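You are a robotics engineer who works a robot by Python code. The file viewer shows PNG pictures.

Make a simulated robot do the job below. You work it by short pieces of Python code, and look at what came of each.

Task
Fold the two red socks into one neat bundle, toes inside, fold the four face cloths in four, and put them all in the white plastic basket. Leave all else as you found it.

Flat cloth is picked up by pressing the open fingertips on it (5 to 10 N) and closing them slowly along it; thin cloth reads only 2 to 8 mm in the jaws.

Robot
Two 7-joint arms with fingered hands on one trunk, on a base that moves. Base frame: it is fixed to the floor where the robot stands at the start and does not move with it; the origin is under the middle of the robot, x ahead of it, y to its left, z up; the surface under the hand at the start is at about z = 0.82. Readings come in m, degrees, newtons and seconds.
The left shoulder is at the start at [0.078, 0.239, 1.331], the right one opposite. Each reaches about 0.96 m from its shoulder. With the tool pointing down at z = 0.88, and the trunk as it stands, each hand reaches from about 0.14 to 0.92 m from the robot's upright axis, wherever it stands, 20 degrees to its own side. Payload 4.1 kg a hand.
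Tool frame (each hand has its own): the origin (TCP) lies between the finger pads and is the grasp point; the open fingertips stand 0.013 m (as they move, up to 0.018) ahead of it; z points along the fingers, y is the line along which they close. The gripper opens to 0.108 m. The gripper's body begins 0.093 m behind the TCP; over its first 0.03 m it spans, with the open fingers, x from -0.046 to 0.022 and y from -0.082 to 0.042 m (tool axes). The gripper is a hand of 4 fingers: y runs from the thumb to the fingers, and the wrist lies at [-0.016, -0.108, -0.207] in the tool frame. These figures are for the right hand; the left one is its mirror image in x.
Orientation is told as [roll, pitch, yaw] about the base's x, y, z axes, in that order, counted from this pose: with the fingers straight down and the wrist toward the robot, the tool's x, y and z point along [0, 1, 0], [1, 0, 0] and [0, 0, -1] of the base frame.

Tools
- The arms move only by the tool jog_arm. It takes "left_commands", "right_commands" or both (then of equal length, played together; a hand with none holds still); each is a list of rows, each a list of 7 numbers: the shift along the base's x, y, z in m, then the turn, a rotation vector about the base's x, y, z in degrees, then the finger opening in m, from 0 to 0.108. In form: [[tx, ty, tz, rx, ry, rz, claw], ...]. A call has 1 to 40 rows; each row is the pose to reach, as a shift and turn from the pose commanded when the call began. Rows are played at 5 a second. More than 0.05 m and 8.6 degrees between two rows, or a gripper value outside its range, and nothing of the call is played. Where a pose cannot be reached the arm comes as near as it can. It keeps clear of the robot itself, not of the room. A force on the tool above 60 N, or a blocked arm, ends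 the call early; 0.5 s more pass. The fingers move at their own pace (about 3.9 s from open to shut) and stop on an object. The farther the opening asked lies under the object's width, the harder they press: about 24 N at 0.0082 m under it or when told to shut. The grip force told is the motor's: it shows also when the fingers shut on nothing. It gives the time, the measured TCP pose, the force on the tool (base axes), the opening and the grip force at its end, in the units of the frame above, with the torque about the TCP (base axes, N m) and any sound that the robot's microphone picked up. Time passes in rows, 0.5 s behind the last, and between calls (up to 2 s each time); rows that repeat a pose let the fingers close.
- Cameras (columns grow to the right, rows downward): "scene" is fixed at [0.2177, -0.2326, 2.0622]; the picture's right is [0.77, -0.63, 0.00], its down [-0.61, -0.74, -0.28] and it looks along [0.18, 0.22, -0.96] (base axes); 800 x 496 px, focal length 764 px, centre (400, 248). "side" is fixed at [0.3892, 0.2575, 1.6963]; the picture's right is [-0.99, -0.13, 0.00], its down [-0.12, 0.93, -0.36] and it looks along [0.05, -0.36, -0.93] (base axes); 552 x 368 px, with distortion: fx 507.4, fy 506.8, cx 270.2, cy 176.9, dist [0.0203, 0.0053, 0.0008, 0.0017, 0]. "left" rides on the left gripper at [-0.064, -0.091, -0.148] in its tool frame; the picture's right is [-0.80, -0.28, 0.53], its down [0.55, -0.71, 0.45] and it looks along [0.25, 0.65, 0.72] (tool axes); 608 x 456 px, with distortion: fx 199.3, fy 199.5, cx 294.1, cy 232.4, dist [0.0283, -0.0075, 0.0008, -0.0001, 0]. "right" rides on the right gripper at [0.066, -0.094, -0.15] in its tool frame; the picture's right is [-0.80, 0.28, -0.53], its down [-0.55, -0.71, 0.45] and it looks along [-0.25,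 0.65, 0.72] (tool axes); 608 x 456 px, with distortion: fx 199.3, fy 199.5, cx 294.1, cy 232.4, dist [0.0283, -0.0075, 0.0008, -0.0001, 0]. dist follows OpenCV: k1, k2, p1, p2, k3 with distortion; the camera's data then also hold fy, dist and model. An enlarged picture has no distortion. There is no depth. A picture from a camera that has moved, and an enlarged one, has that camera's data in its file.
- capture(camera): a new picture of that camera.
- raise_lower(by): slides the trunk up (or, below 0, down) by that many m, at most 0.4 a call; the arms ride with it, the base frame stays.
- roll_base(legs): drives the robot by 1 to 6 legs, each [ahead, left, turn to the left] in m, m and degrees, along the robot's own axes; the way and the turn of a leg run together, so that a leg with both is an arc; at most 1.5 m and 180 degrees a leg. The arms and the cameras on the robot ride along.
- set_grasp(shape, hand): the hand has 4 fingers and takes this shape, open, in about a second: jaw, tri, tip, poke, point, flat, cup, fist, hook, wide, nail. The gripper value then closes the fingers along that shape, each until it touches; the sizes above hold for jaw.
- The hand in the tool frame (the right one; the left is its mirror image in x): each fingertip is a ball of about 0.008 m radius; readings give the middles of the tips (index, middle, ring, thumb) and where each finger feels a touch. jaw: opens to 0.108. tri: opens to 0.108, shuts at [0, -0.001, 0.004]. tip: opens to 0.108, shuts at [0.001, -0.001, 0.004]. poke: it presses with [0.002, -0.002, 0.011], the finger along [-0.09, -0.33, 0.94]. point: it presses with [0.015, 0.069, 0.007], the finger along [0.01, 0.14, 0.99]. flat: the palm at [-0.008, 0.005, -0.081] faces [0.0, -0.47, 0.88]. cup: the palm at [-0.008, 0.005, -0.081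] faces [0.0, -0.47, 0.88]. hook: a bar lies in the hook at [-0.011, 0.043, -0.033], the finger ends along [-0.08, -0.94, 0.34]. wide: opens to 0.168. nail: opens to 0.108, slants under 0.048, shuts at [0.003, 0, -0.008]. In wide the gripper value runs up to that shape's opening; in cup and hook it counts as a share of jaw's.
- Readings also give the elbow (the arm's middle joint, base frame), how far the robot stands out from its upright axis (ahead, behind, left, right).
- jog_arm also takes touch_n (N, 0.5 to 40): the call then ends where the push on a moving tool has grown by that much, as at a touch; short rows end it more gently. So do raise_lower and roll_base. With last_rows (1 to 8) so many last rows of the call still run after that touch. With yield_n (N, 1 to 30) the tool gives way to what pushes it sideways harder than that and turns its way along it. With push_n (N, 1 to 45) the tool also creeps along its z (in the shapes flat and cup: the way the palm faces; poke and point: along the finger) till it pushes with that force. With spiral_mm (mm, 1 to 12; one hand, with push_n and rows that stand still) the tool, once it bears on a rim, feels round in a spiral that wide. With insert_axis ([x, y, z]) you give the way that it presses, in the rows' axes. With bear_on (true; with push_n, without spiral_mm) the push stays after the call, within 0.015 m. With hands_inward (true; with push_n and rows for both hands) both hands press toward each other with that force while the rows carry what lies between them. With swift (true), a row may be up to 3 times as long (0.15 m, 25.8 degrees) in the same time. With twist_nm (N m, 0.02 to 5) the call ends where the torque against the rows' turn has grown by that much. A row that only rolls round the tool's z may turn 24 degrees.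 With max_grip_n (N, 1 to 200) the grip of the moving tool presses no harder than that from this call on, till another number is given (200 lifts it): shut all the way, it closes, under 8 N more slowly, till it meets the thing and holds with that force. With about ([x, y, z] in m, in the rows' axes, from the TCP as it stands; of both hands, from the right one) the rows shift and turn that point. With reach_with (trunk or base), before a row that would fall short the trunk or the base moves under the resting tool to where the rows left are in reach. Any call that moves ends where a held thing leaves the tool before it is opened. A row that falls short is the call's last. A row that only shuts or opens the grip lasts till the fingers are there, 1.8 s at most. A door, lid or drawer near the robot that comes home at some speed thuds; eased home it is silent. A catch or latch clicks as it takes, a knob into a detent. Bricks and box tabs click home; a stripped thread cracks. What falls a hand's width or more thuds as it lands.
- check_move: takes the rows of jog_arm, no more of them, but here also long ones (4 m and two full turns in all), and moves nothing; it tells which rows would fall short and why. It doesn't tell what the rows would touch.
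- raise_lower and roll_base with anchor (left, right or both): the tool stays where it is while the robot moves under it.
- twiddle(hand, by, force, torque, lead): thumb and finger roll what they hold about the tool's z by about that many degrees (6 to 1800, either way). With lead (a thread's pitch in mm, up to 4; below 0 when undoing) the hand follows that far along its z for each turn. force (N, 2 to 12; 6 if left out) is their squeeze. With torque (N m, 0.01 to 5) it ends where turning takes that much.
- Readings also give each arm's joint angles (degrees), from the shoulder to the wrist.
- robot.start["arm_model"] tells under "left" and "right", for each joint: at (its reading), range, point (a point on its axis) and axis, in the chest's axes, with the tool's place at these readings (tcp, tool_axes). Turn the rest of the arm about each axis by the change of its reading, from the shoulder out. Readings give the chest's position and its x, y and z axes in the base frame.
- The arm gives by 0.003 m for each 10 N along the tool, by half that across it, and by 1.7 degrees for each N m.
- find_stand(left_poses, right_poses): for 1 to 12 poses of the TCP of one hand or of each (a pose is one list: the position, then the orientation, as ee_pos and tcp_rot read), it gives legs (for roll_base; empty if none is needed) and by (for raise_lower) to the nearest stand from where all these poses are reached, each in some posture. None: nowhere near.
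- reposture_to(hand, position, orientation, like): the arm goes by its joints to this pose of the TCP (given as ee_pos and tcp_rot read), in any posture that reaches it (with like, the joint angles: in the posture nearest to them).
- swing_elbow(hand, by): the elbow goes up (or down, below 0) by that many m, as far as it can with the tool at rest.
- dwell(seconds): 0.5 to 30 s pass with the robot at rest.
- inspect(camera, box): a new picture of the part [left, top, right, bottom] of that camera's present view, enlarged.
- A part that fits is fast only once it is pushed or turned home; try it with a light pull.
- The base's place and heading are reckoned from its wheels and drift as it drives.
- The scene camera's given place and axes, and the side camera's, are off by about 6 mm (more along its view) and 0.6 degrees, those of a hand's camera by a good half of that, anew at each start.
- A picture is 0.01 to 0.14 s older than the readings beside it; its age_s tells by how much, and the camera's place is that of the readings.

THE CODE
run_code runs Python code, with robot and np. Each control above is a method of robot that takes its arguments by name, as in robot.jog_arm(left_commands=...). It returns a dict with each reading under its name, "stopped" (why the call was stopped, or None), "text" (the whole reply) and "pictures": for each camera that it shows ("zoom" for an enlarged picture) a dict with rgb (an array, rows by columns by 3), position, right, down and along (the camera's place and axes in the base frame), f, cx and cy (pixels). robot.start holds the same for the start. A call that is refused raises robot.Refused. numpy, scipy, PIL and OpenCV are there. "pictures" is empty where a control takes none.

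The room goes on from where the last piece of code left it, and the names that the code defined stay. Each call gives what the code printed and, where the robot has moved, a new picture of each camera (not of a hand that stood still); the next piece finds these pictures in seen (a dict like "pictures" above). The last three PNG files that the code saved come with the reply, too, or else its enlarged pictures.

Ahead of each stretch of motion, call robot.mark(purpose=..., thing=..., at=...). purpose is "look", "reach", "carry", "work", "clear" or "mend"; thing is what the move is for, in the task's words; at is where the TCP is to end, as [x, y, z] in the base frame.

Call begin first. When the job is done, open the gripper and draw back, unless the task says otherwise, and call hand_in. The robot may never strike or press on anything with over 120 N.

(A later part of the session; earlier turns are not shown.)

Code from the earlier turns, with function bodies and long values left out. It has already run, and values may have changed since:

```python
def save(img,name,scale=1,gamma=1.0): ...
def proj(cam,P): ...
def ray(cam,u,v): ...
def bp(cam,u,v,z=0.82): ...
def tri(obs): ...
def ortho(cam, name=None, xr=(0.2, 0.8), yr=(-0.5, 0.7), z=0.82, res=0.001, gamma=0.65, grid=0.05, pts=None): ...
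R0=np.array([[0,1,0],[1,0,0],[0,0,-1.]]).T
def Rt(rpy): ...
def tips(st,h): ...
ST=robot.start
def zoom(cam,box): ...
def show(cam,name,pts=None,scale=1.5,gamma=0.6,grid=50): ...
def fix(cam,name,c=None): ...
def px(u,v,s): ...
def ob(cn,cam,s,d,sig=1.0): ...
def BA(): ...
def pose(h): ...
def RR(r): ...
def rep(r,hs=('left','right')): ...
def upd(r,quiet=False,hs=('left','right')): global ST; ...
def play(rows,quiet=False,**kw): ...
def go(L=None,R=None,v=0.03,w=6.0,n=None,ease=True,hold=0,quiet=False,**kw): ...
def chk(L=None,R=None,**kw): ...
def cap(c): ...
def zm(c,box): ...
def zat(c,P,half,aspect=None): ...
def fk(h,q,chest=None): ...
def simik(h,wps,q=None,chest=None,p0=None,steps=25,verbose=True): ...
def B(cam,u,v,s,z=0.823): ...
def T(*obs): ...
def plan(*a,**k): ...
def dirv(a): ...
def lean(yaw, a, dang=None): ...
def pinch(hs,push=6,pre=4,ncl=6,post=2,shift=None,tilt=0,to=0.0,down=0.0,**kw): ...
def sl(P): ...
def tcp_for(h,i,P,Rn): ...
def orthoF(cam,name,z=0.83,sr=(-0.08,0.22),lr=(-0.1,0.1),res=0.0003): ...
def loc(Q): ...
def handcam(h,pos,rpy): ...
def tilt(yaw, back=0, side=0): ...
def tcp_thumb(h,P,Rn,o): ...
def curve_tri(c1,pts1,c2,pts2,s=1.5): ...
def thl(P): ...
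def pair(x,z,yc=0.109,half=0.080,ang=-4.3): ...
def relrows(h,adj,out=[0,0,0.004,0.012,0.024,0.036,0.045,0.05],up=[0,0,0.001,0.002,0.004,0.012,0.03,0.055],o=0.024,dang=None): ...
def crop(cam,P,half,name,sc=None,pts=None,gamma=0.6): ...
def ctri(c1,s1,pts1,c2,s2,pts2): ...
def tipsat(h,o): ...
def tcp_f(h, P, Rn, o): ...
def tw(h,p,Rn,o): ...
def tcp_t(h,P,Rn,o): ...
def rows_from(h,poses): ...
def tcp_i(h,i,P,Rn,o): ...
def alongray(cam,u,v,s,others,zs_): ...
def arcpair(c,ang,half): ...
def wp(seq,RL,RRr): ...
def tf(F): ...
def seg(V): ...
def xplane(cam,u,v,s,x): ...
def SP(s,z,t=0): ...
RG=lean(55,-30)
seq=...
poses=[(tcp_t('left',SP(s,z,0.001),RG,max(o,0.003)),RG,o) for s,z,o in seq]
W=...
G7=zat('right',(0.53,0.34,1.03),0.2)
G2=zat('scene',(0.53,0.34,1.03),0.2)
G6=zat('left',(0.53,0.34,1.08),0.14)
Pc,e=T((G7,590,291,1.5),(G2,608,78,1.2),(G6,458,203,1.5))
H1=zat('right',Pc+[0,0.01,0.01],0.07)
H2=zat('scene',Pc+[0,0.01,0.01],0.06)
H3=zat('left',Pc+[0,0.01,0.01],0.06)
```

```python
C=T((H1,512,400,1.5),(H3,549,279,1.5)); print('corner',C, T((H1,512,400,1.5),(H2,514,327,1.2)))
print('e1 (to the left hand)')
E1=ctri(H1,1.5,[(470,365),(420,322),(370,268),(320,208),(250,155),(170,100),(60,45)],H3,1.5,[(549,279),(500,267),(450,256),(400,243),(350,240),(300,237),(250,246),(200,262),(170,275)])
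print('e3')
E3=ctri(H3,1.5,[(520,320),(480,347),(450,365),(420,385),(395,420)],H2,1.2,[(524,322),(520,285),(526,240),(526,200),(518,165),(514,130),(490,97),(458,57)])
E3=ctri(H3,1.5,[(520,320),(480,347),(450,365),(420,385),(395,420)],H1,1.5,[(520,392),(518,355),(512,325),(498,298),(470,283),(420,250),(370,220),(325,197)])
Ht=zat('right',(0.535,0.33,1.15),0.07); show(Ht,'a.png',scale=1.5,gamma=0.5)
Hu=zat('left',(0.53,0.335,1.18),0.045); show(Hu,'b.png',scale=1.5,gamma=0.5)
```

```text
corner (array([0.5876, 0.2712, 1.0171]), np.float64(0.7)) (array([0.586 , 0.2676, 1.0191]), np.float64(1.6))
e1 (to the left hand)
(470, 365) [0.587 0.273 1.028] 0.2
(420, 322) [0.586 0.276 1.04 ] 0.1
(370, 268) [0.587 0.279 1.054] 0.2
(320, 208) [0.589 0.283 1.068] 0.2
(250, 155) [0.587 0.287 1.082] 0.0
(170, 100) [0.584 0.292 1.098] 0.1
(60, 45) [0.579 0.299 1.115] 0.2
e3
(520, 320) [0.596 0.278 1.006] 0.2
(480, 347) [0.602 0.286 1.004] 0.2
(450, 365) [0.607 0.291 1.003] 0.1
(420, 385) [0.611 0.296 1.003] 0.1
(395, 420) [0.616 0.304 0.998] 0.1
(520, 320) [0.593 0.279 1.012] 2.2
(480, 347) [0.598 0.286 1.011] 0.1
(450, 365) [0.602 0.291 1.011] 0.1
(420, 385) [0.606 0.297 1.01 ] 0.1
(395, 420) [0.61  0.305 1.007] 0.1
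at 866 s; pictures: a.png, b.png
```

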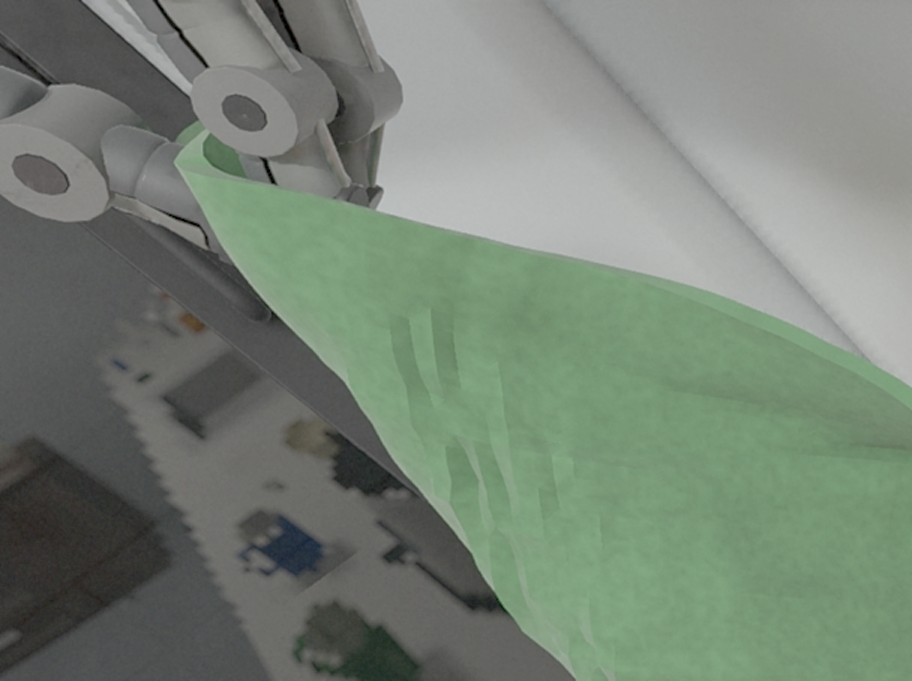

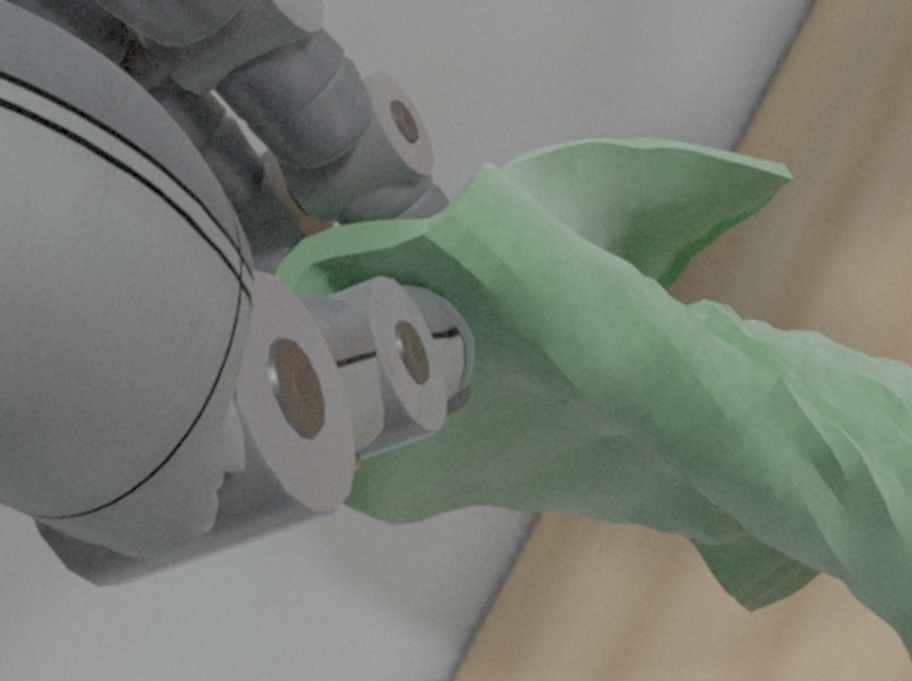

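```python
RC=tilt(-30,0,-72)
Pg=np.array([0.5975,0.289,1.030])
zt=(RC.as_matrix()@R0.as_matrix() if hasattr(R0,'as_matrix') else RC.as_matrix()@R0)[:,2]; print(zt)
Pt=Pg-0.003*zt
pre=Pt-0.05*zt
W=[((0.55,0.195,1.04),tilt(-5,0,-69),0.028),(pre,RC,0.028)]
chk(R=W+[(Pt,RC,0.028)])
simik('right',[(w[0],w[1]) for w in W]+[(Pt,RC)])
print(Pt,pre)
```

```text
[ 0.4755  0.8236 -0.309 ]
12 rows
every row is in reach
right fingertips at the last pose, as now bent (base frame): [[0.618, 0.281, 1.037], [0.614, 0.276, 1.02], [0.61, 0.268, 1.005], [0.578, 0.3, 1.029]]
right [0.55  0.195 1.04 ] err 0.000 q [ 17.   6. -54.  93. -13. -28. 108.] elbow [ 0.205 -0.245  1.055] wrist [0.425 0.006 1.099]
right [0.572 0.245 1.046] err 0.014 q [  2. -23. -36.  74. -69. -23. 132.] elbow [ 0.104 -0.071  1.071] wrist [0.378 0.117 1.087]
right [0.596 0.287 1.031] err 0.001 q [ 13. -23. -38.  60. -79. -27. 153.] elbow [ 0.164 -0.066  1.084] wrist [0.402 0.165 1.079]
[0.5961 0.2865 1.0309] [0.5723 0.2453 1.0464]
at 866 s; pictures: scene, side
```

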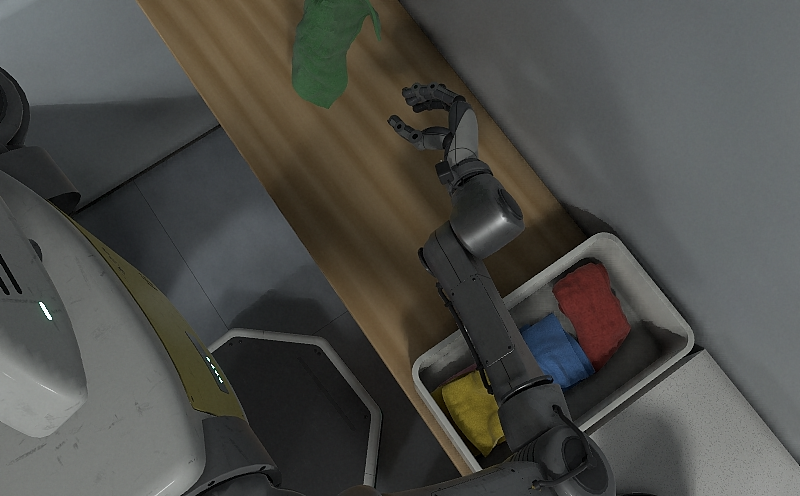

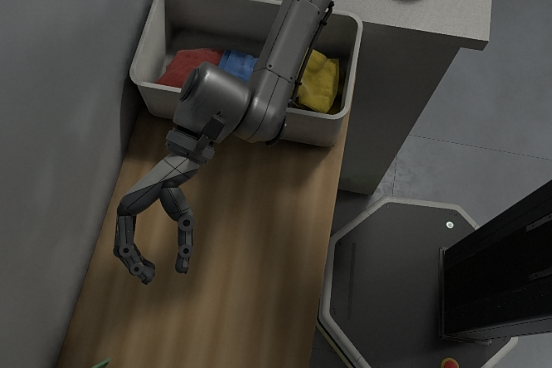

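```python
robot.mark(purpose='reach',thing='green face cloth',at=[0.582,0.29,1.03])
RC=tilt(3,0,-70)
r=go(L=[((0.497,0.305,1.19),tilt(0,2,-6),0)],R=[((0.578,0.215,1.05),RC,0.028)],v=0.008,w=3.5,hold=8)
Pc=np.array([0.584,0.282,1.017])
H1=zat('right',Pc+[0,0.01,0.01],0.06); show(H1,'a.png',scale=1.5,gamma=0.5)
H2=zat('scene',Pc+[0,0.01,0.01],0.07); show(H2,'b.png',scale=1.2,gamma=0.5)
H3=zat('left',Pc+[0,0.01,0.01],0.07); show(H3,'c.png',scale=1.5,gamma=0.5)
```

```text
t 870.9 stopped: None
  left [0.4988, 0.306, 1.1894] [6.0, 2.1, -0.2] F [0.2, -0.7, 0.5] w 0.0046 g 23.4 q [21.4, 42.6, -14.0, 144.4, 32.2, -115.4, 43.9]
  right [0.5774, 0.2152, 1.0498] [69.9, 0.0, 3.0] F [-3.0, -0.6, -0.3] w 0.028 g 0.0 q [28.7, 10.0, -59.4, 87.9, -2.2, -21.3, 110.5]
  | left_mean force: [0.31, -0.49, 0.34]
  | right_mean force: [-3.19, -0.42, -0.24]
  | left joints allow a turn about the tool's z of: [250.0, 0.0]
  | right joints allow a turn about the tool's z of: [140.0, -110.0]
at 874 s; pictures: scene, right, left, side, a.png, b.png, c.png
```

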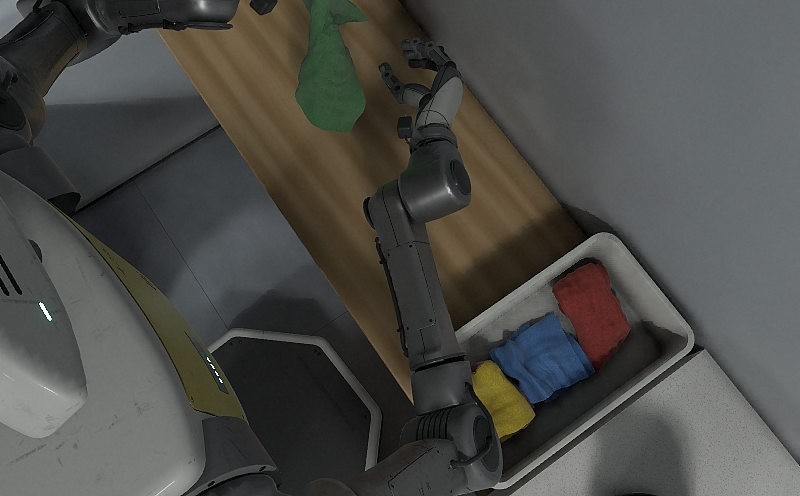

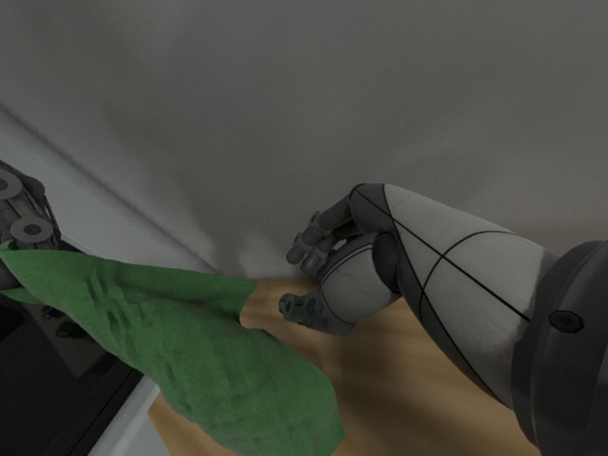

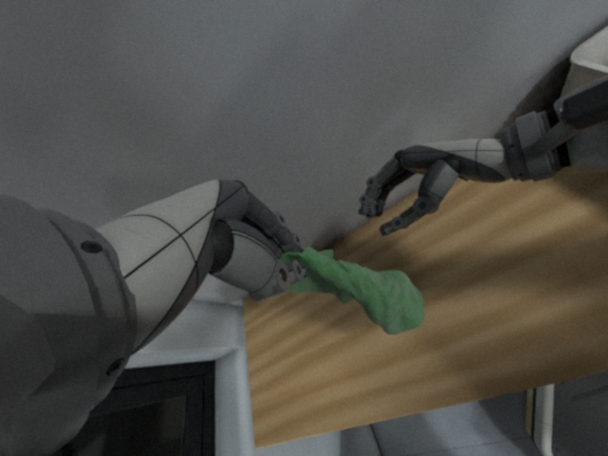

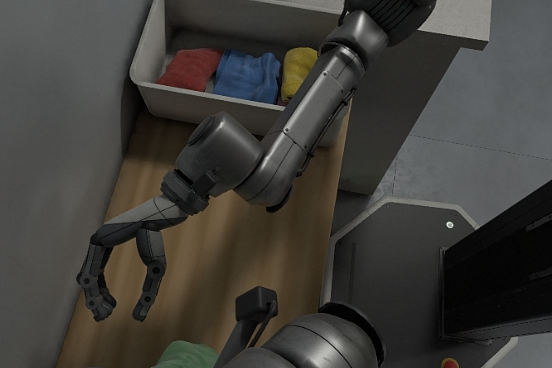

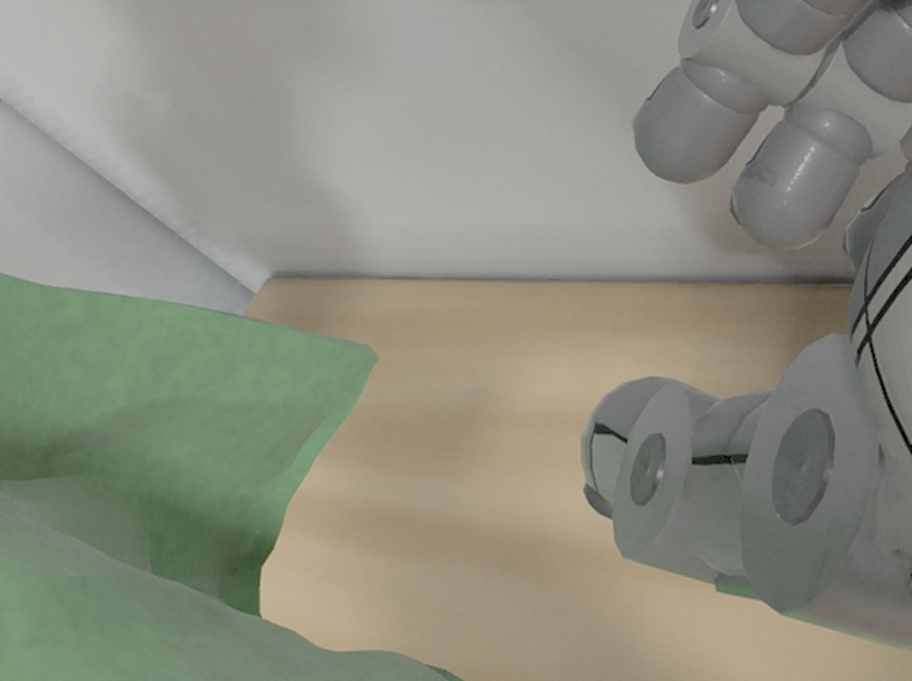

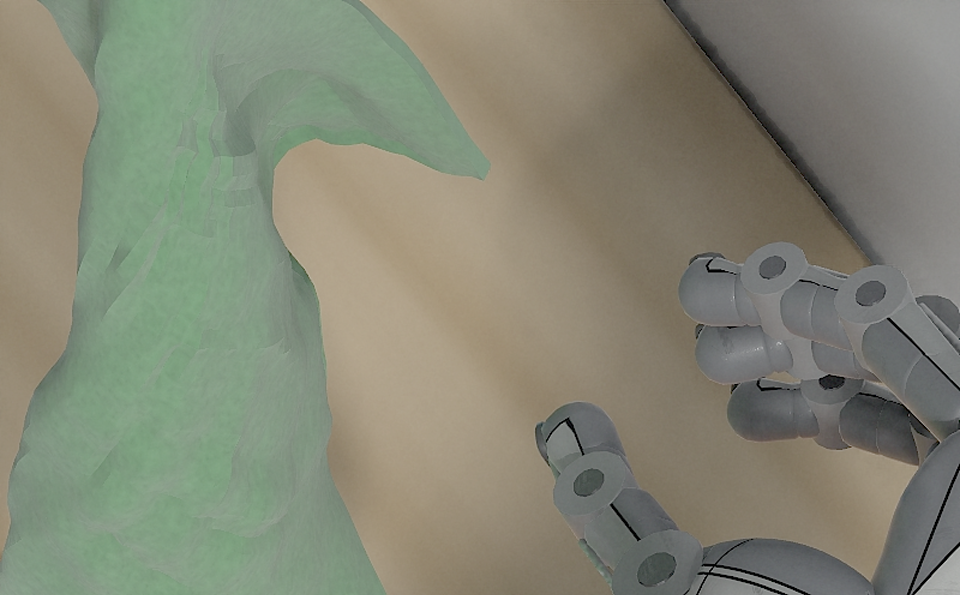

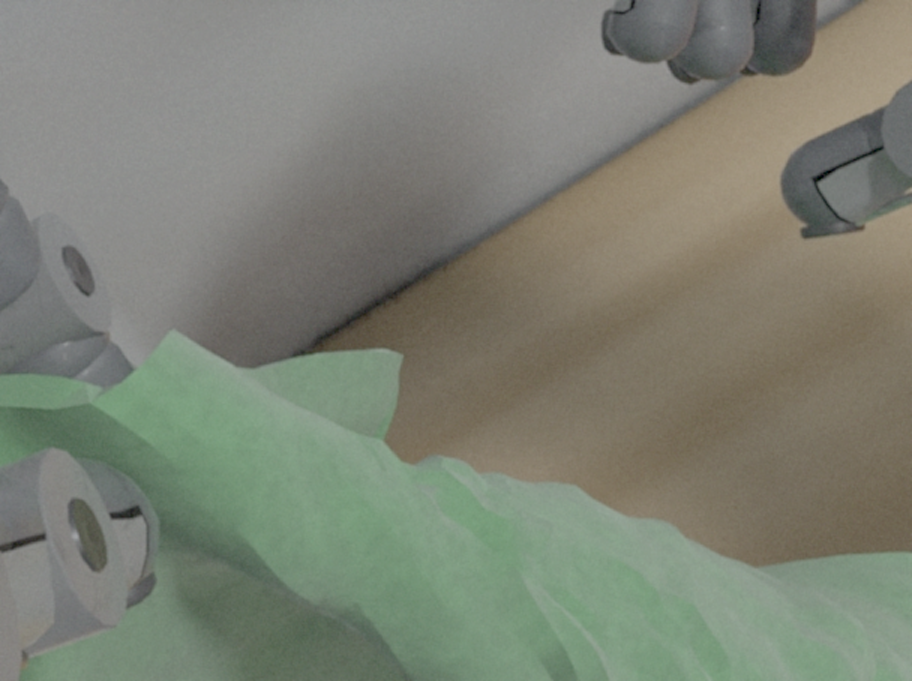

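```python
print('corner',T((H1,376,355,1.5),(H3,401,354,1.5)), T((H1,376,355,1.5),(H2,487,172,1.2)))
print('e1')
E1=ctri(H2,1.2,[(470,137),(440,95),(410,50),(380,20)],H1,1.5,[(374,348),(330,336),(280,324),(220,313),(150,301),(80,291),(0,274)])
print('e3')
E3=ctri(H2,1.2,[(450,175),(410,158),(370,145),(320,140),(285,152),(273,190)],H1,1.5,[(378,358),(360,395),(335,432),(305,478),(285,515),(272,552),(260,580),(260,615)])
print(ST['left_elbow'] if 'left_elbow' in ST else [k for k in ST.keys()])
H1b=zat('right',Pc+[0,0.01,0.01],0.06); show(H1b,'a.png',scale=1.5,gamma=0.5)
```

```text
corner (array([0.5799, 0.3011, 1.0362]), np.float64(12.5)) (array([0.5776, 0.2884, 1.0431]), np.float64(20.8))
e1
(470, 137) [0.583 0.302 1.035] 18.0
(440, 95) [0.59  0.322 1.023] 13.3
(410, 50) [0.598 0.343 1.009] 9.8
(380, 20) [0.603 0.36  0.999] 4.7
e3
(450, 175) [0.576 0.295 1.038] 5.7
(410, 158) [0.577 0.309 1.029] 0.2
(370, 145) [0.574 0.322 1.021] 0.1
(320, 140) [0.568 0.334 1.015] 0.0
(285, 152) [0.56  0.338 1.013] 0.1
(273, 190) [0.55  0.329 1.018] 0.1
[0.234, 0.482, 1.163]
at 877 s; pictures: a.png
```

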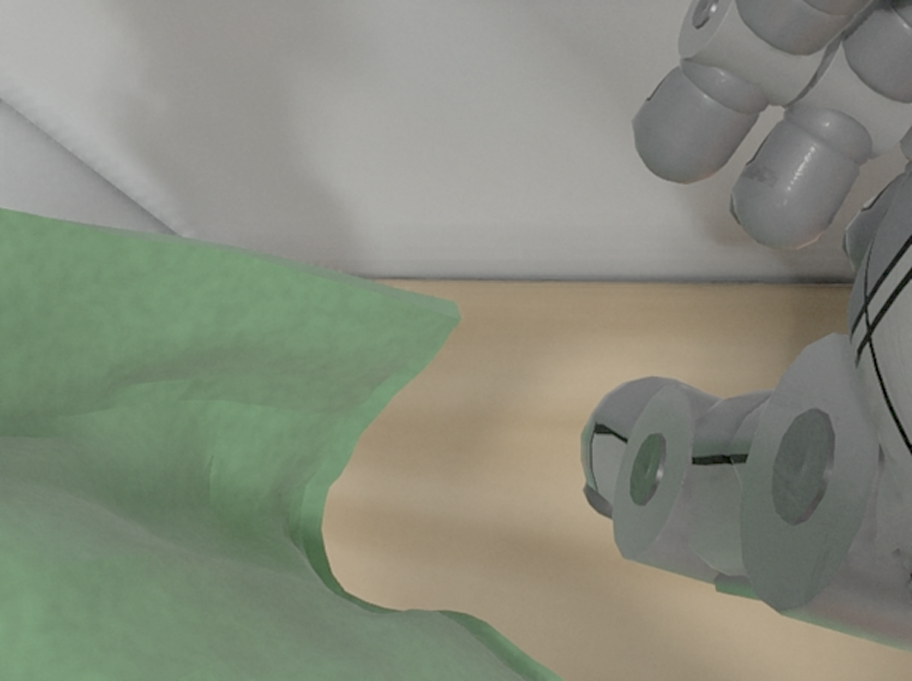

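```python
robot.dwell(seconds=5)
H1=zat('right',Pc+[0,0.01,0.01],0.06); show(H1,'a.png',scale=1.5,gamma=0.5)
H2=zat('scene',Pc+[0,0.01,0.01],0.07); show(H2,'b.png',scale=1.2,gamma=0.5)
H3=zat('left',Pc+[0,0.01,0.01],0.07); show(H3,'c.png',scale=1.5,gamma=0.5)
```

```text
at 882 s; pictures: scene, side, a.png, b.png, c.png
```

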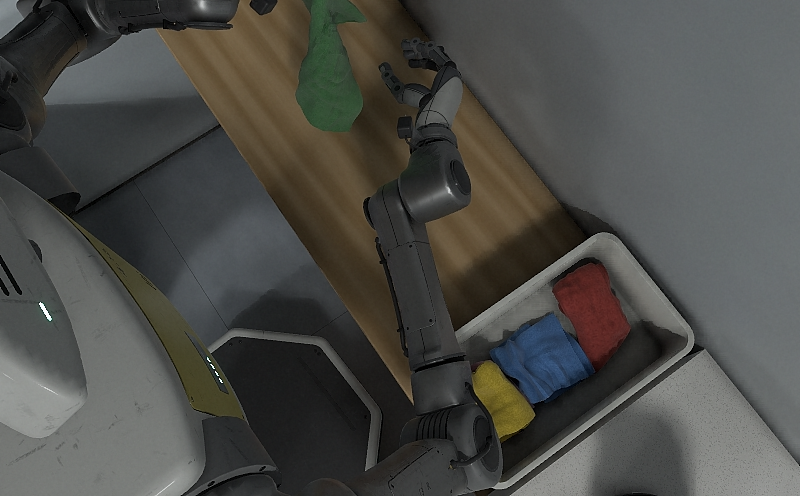

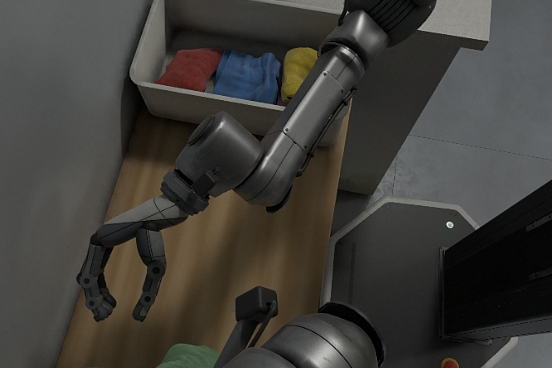

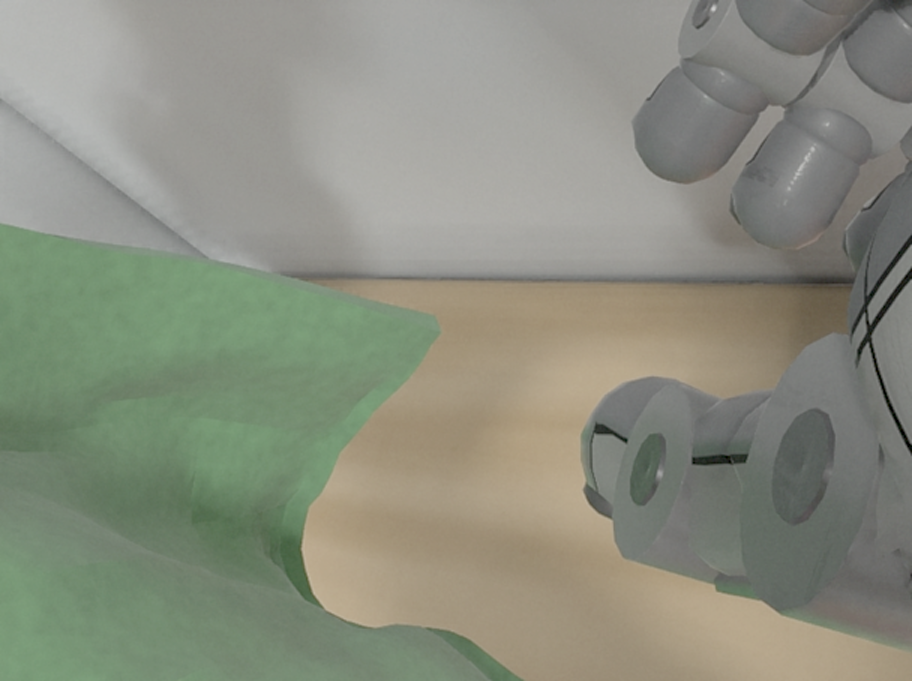

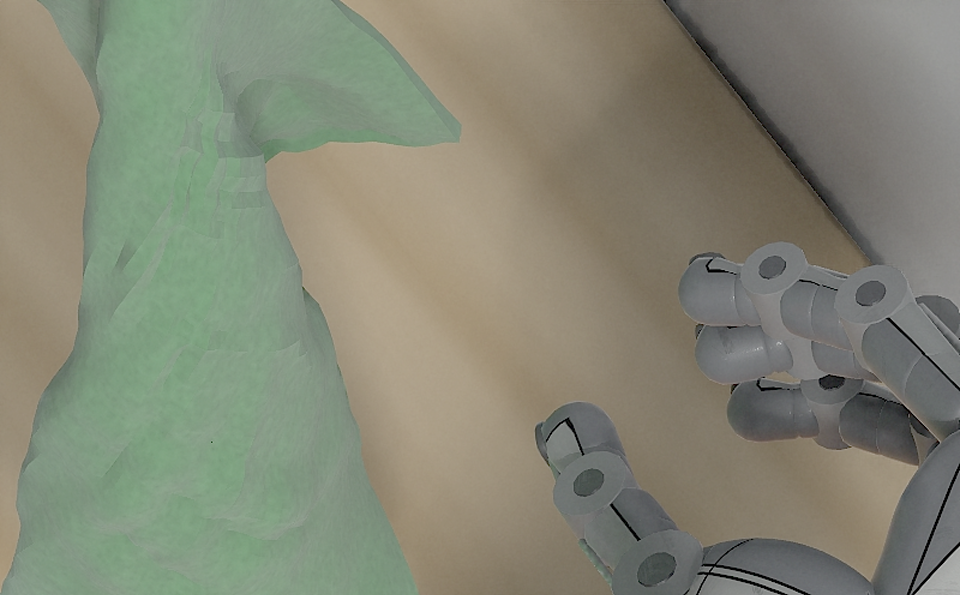

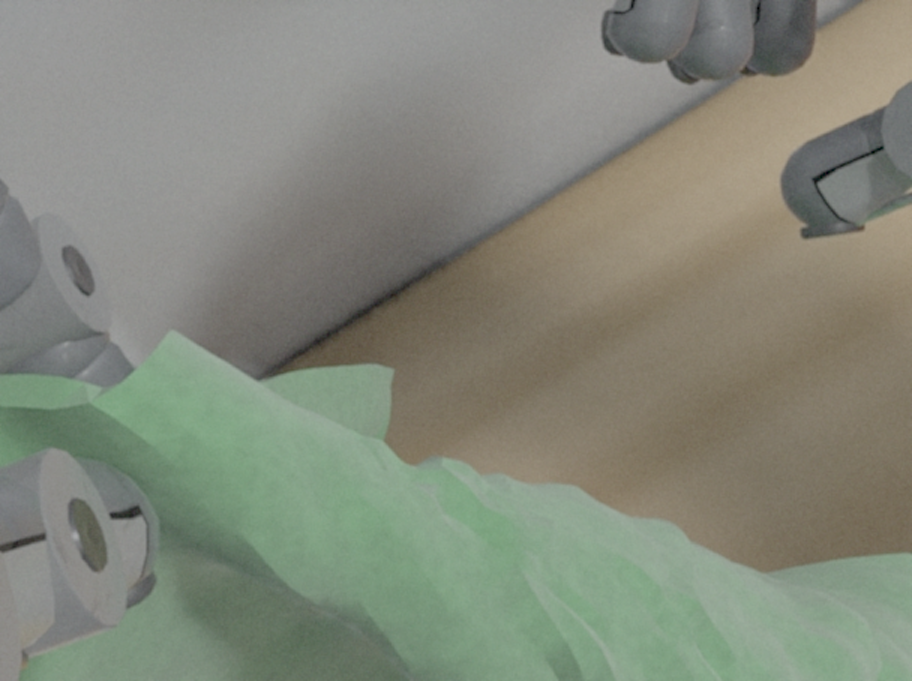

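```python
def gmask(cam):
    a=cam['rgb'].astype(float)
    return (a[...,1]>a[...,0]*1.12)&(a[...,1]>a[...,2]*1.1)
from scipy import ndimage as ndi
def tipof(cam,box,d):
    m=ndi.binary_opening(gmask(cam),iterations=1)
    vv,uu=np.nonzero(m); k=(uu>=box[0])&(uu<=box[2])&(vv>=box[1])&(vv<=box[3])
    uu,vv=uu[k],vv[k]; i=np.argmax(uu*d[0]+vv*d[1]); return uu[i],vv[i]
A=[];Bs=[];cams=[]
for i in range(7):
    h1=zat('right',Pc+[0,0.01,0.01],0.06); h2=zat('scene',Pc+[0,0.01,0.01],0.07)
    a=np.array(tipof(h1,(150,150,370,330),(1,-0.15)))*1.5; b=np.array(tipof(h2,(310,50,440,250),(0.85,0.5)))*1.2
    A.append(a);Bs.append(b);cams.append((h1,h2)); print(a,b,T((h1,a[0],a[1],1.5),(h2,b[0],b[1],1.2)))
print(np.mean(A,0),np.mean(Bs,0),T((h1,*np.mean(A,0),1.5),(h2,*np.mean(Bs,0),1.2)))
show(h1,'a.png',scale=1.5,gamma=0.5); show(h2,'b.png',scale=1.2,gamma=0.5)
```

```text
[439.5 330. ] [458.4 139.2] (array([0.5926, 0.3119, 1.0178]), np.float64(0.6))
[439.5 330. ] [458.4 139.2] (array([0.5926, 0.3119, 1.0178]), np.float64(0.6))
[439.5 330. ] [458.4 139.2] (array([0.5926, 0.3119, 1.0178]), np.float64(0.6))
[439.5 330. ] [458.4 139.2] (array([0.5926, 0.3119, 1.0178]), np.float64(0.6))
[439.5 330. ] [458.4 139.2] (array([0.5926, 0.3119, 1.0178]), np.float64(0.6))
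[439.5 330. ] [458.4 139.2] (array([0.5926, 0.3119, 1.0178]), np.float64(0.6))
[439.5 330. ] [458.4 139.2] (array([0.5926, 0.3119, 1.0178]), np.float64(0.6))
[439.5 330. ] [458.4 139.2] (array([0.5926, 0.3119, 1.0178]), np.float64(0.6))
at 882 s; pictures: a.png, b.png
```

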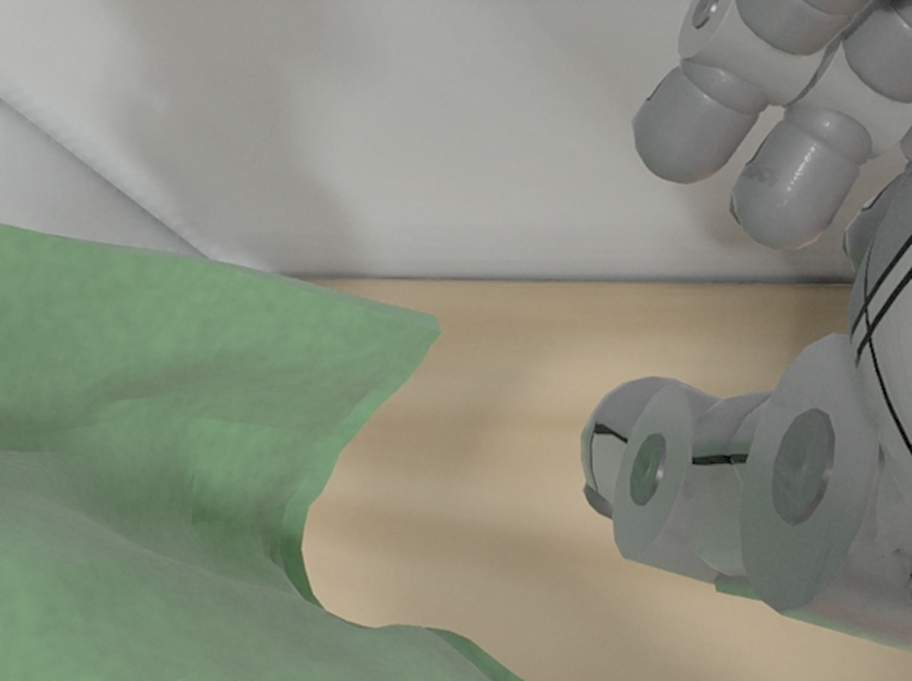

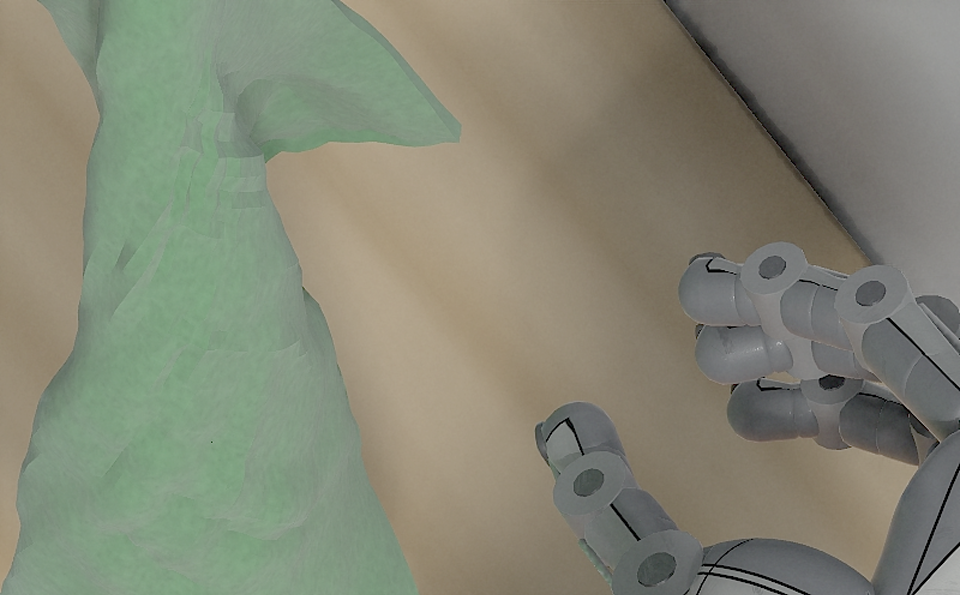

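```python
print('corner',T((H1,439,326,1.5),(H3,392,369,1.5)), T((H1,439,326,1.5),(H2,460,133,1.2)))
print('e1')
E1=ctri(H2,1.2,[(438,106),(412,74),(380,40),(345,8)],H1,1.5,[(437,319),(380,302),(320,286),(260,271),(200,257),(120,247),(60,238),(0,226)])
print('e3')
E3=ctri(H2,1.2,[(420,146),(380,144),(340,142),(305,150),(270,156)],H1,1.5,[(440,332),(415,372),(385,403),(345,448),(325,485),(308,510),(301,548),(310,590),(325,610)])
```

```text
corner (array([0.5916, 0.3088, 1.0201]), np.float64(1.5)) (array([0.5939, 0.3132, 1.0174]), np.float64(0.1))
e1
(438, 106) [0.585 0.309 1.043] 0.0
(412, 74) [0.581 0.313 1.055] 0.0
(380, 40) [0.576 0.317 1.069] 0.1
(345, 8) [0.57  0.321 1.081] 0.0
e3
(420, 146) [0.585 0.318 1.015] 0.1
(380, 144) [0.579 0.325 1.013] 0.3
(340, 142) [0.572 0.333 1.011] 0.1
(305, 150) [0.565 0.338 1.008] 0.1
(270, 156) [0.559 0.344 1.004] 0.1
at 882 s; pictures: none, as the robot has not moved
```

```python
R0m=R0.as_matrix() if hasattr(R0,'as_matrix') else R0
RC=tilt(37,-7,-70)
M=RC.as_matrix()@R0m; print(np.round(M.T,2))
Pg=np.array([0.575,0.325,1.031]); Pt=Pg-0.003*M[:,2]; pre=Pt-0.042*M[:,2]
W=[((0.592,0.255,1.048),tilt(22,-4,-70),0.028),(pre,RC,0.028),(Pt,RC,0.028)]
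print(pre,Pt)
chk(R=W)
simik('right',[(w[0],w[1]) for w in W])
```

```text
[[-0.3   0.2   0.93]
 [ 0.79  0.6   0.12]
 [-0.53  0.78 -0.34]]
[0.599  0.2901 1.0463] [0.5766 0.3227 1.032 ]
9 rows
every row is in reach
right fingertips at the last pose, as now bent (base frame): [[0.589, 0.34, 1.041], [0.594, 0.336, 1.024], [0.602, 0.33, 1.01], [0.558, 0.311, 1.028]]
right [0.592 0.255 1.048] err 0.000 q [ 49.  12. -77.  70.  16.   5. 111.] elbow [ 0.379 -0.247  1.174] wrist [0.563 0.028 1.096]
right [0.599 0.29  1.046] err 0.000 q [ 63.   2. -97.  42.  24.  35. 118.] elbow [ 0.41  -0.158  1.229] wrist [0.628 0.062 1.088]
right [0.577 0.323 1.032] err 0.000 q [ 62.  -3. -97.  39.  24.  33. 116.] elbow [ 0.394 -0.131  1.217] wrist [0.606 0.094 1.074]
at 882 s; pictures: scene, side
```

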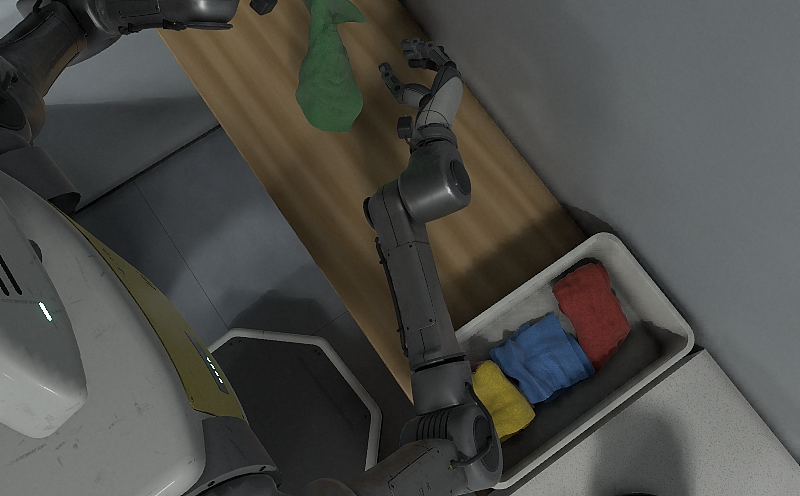

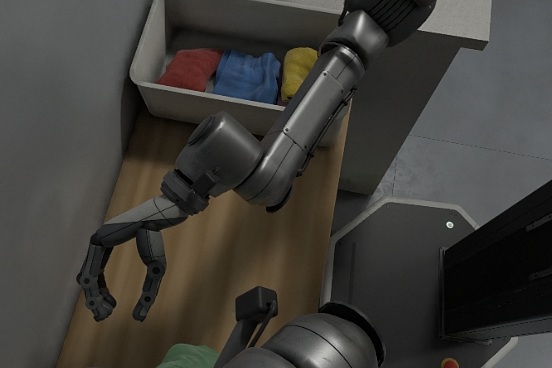

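```python
RC=tilt(33,-7,-70)
M=RC.as_matrix()@R0m
Pg=np.array([0.575,0.325,1.031]); Pt=Pg-0.003*M[:,2]; pre=Pt-0.036*np.array([-0.6,0.74,-0.3])
W=[((0.592,0.258,1.048),tilt(20,-4,-70),0.028),(pre,RC,0.028),(Pt,RC,0.028)]
robot.mark(purpose='reach',thing='green face cloth',at=list(np.round(Pt,3)))
r=go(R=W,v=0.01,w=4)
H1=zat('right',Pg,0.05); show(H1,'a.png',scale=1.5,gamma=0.5)
H2=zat('scene',Pg,0.06); show(H2,'b.png',scale=1.2,gamma=0.5)
H3=zat('left',Pg,0.07); show(H3,'c.png',scale=1.5,gamma=0.5)
```

```text
t 885.8 stopped: None
  right [0.5759, 0.3222, 1.0328] [70.0, -6.8, 32.9] F [-2.7, -0.6, 2.0] w 0.028 g 0.0 q [58.5, 1.1, -90.3, 49.9, 23.4, 22.7, 110.8]
  | right joints allow a turn about the tool's z of: [60.0, -20.0]
at 886 s; pictures: scene, right, side, a.png, b.png, c.png
```

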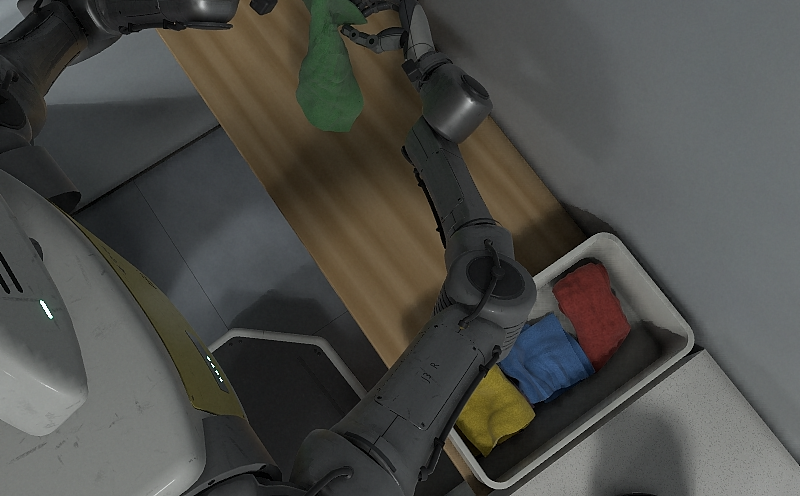

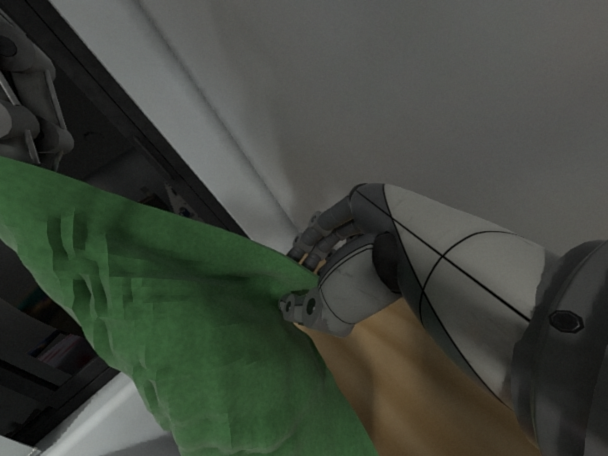

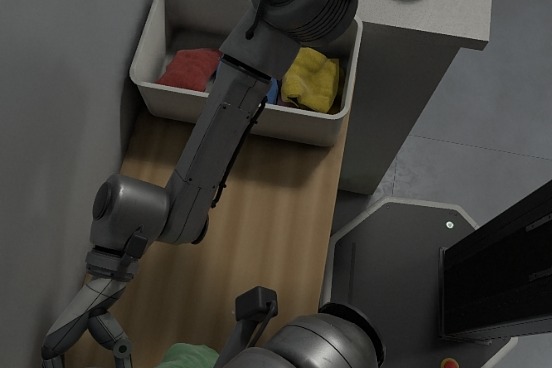

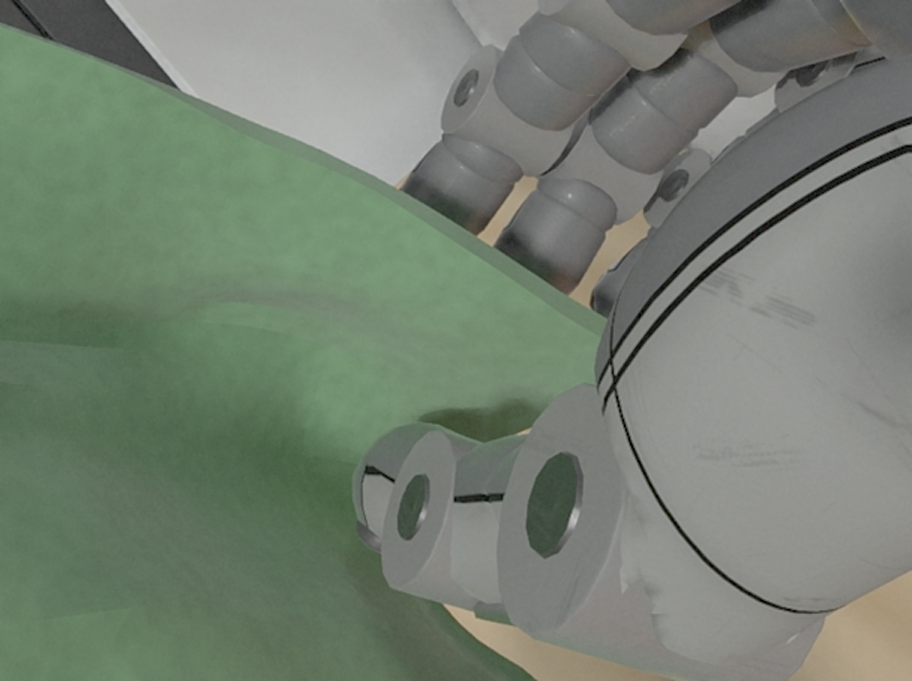

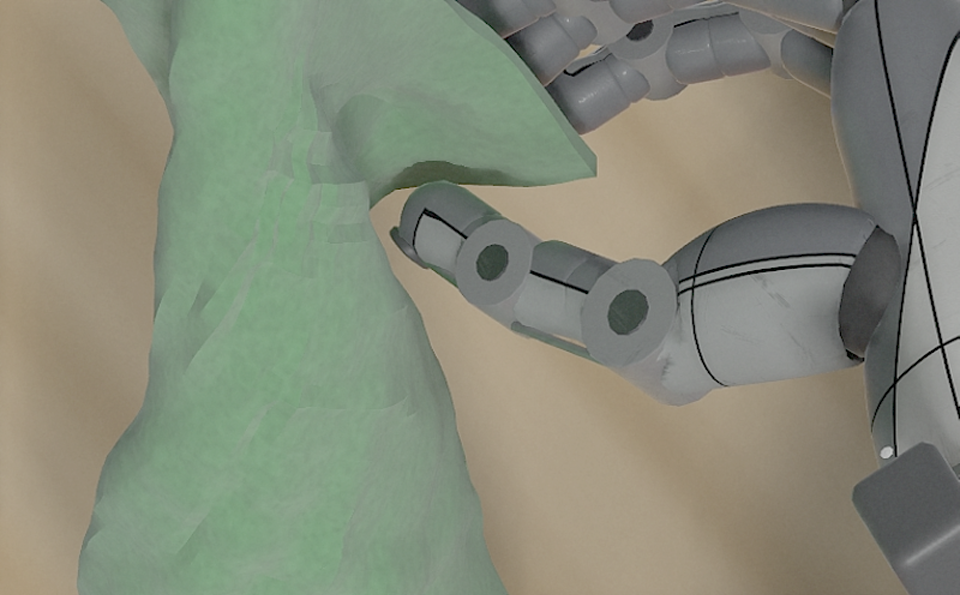

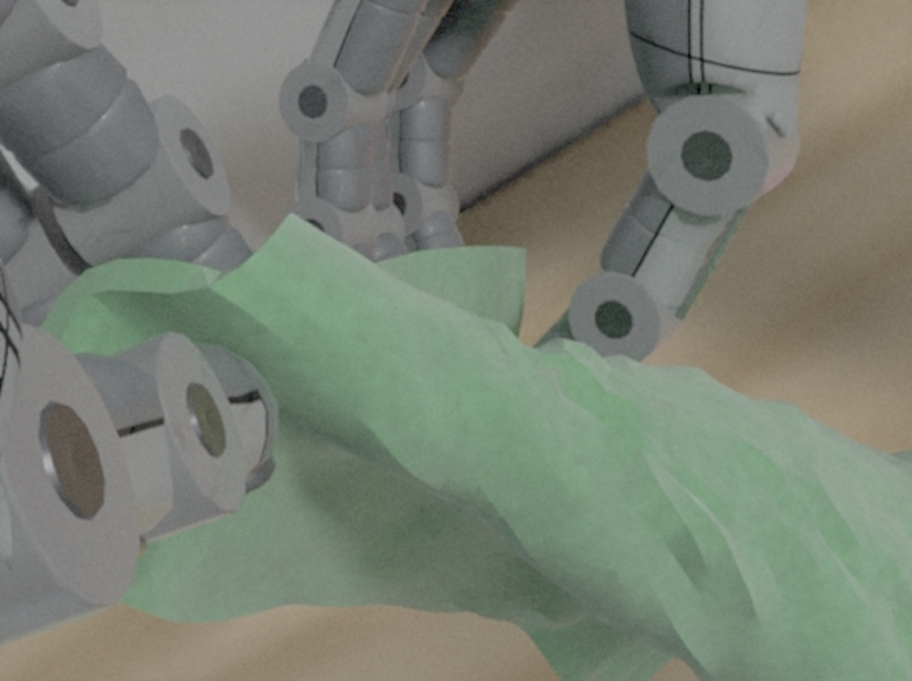

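```python
C=T((H2,597,168,1.2),(H3,526,249,1.5)); print(C)
p,Rr=pose('right'); M=Rr.as_matrix()@R0m
print('corner in tool',np.round(M.T@(C[0]-p),4))
E1=ctri(H2,1.2,[(570,125),(540,85),(500,38),(465,8)],H1,1.5,[(605,322),(560,297),(500,256),(440,215),(380,183),(300,145),(200,100),(100,58),(0,22)])
print(np.round((np.array(E1)-p)@M,4))
```

```text
(array([0.5894, 0.3059, 1.0236]), np.float64(5.6))
corner in tool [-0.016   0.0013 -0.0165]
(570, 125) [0.584 0.306 1.047] 0.0
(540, 85) [0.582 0.312 1.055] 0.0
(500, 38) [0.586 0.332 1.044] 0.9
(465, 8) [0.592 0.353 1.024] 0.0
[[ 0.0071 -0.0004 -0.0218]
 [ 0.0167  0.0024 -0.0183]
 [ 0.0097  0.0151 -0.0007]
 [-0.0061  0.0294  0.0204]]
at 886 s; pictures: none, as the robot has not moved
```

```python
robot.mark(purpose='work',thing='green face cloth',at=list(np.round(p,3)))
rows=np.zeros((9,7)); rows[:,6]=[0.022,0.016,0.010,0.004,0,0,0,0,0]
r=play({'right':rows})
H1=zat('right',Pg,0.05); show(H1,'a.png',scale=1.5,gamma=0.5)
H2=zat('scene',Pg,0.06); show(H2,'b.png',scale=1.2,gamma=0.5)
print(np.linalg.norm(pose('left')[0]-pose('right')[0]))
print(ST['left_elbow'],ST['right_elbow'])
```

```text
t 890.1 stopped: None
  right [0.576, 0.322, 1.0326] [70.0, -6.8, 32.9] F [-2.8, -1.0, 2.0] w 0.0032 g 24.2 q [58.5, 1.2, -90.3, 49.9, 23.4, 22.7, 110.8]
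  | left_mean force: [-0.37, -0.92, 1.08]
  | right_mean force: [-2.8, -0.96, 2.01]
  | right joints allow a turn about the tool's z of: [60.0, -20.0]
0.17546124928313947
[0.234, 0.482, 1.163] [0.395, -0.162, 1.206]
at 891 s; pictures: scene, right, side, a.png, b.png
```

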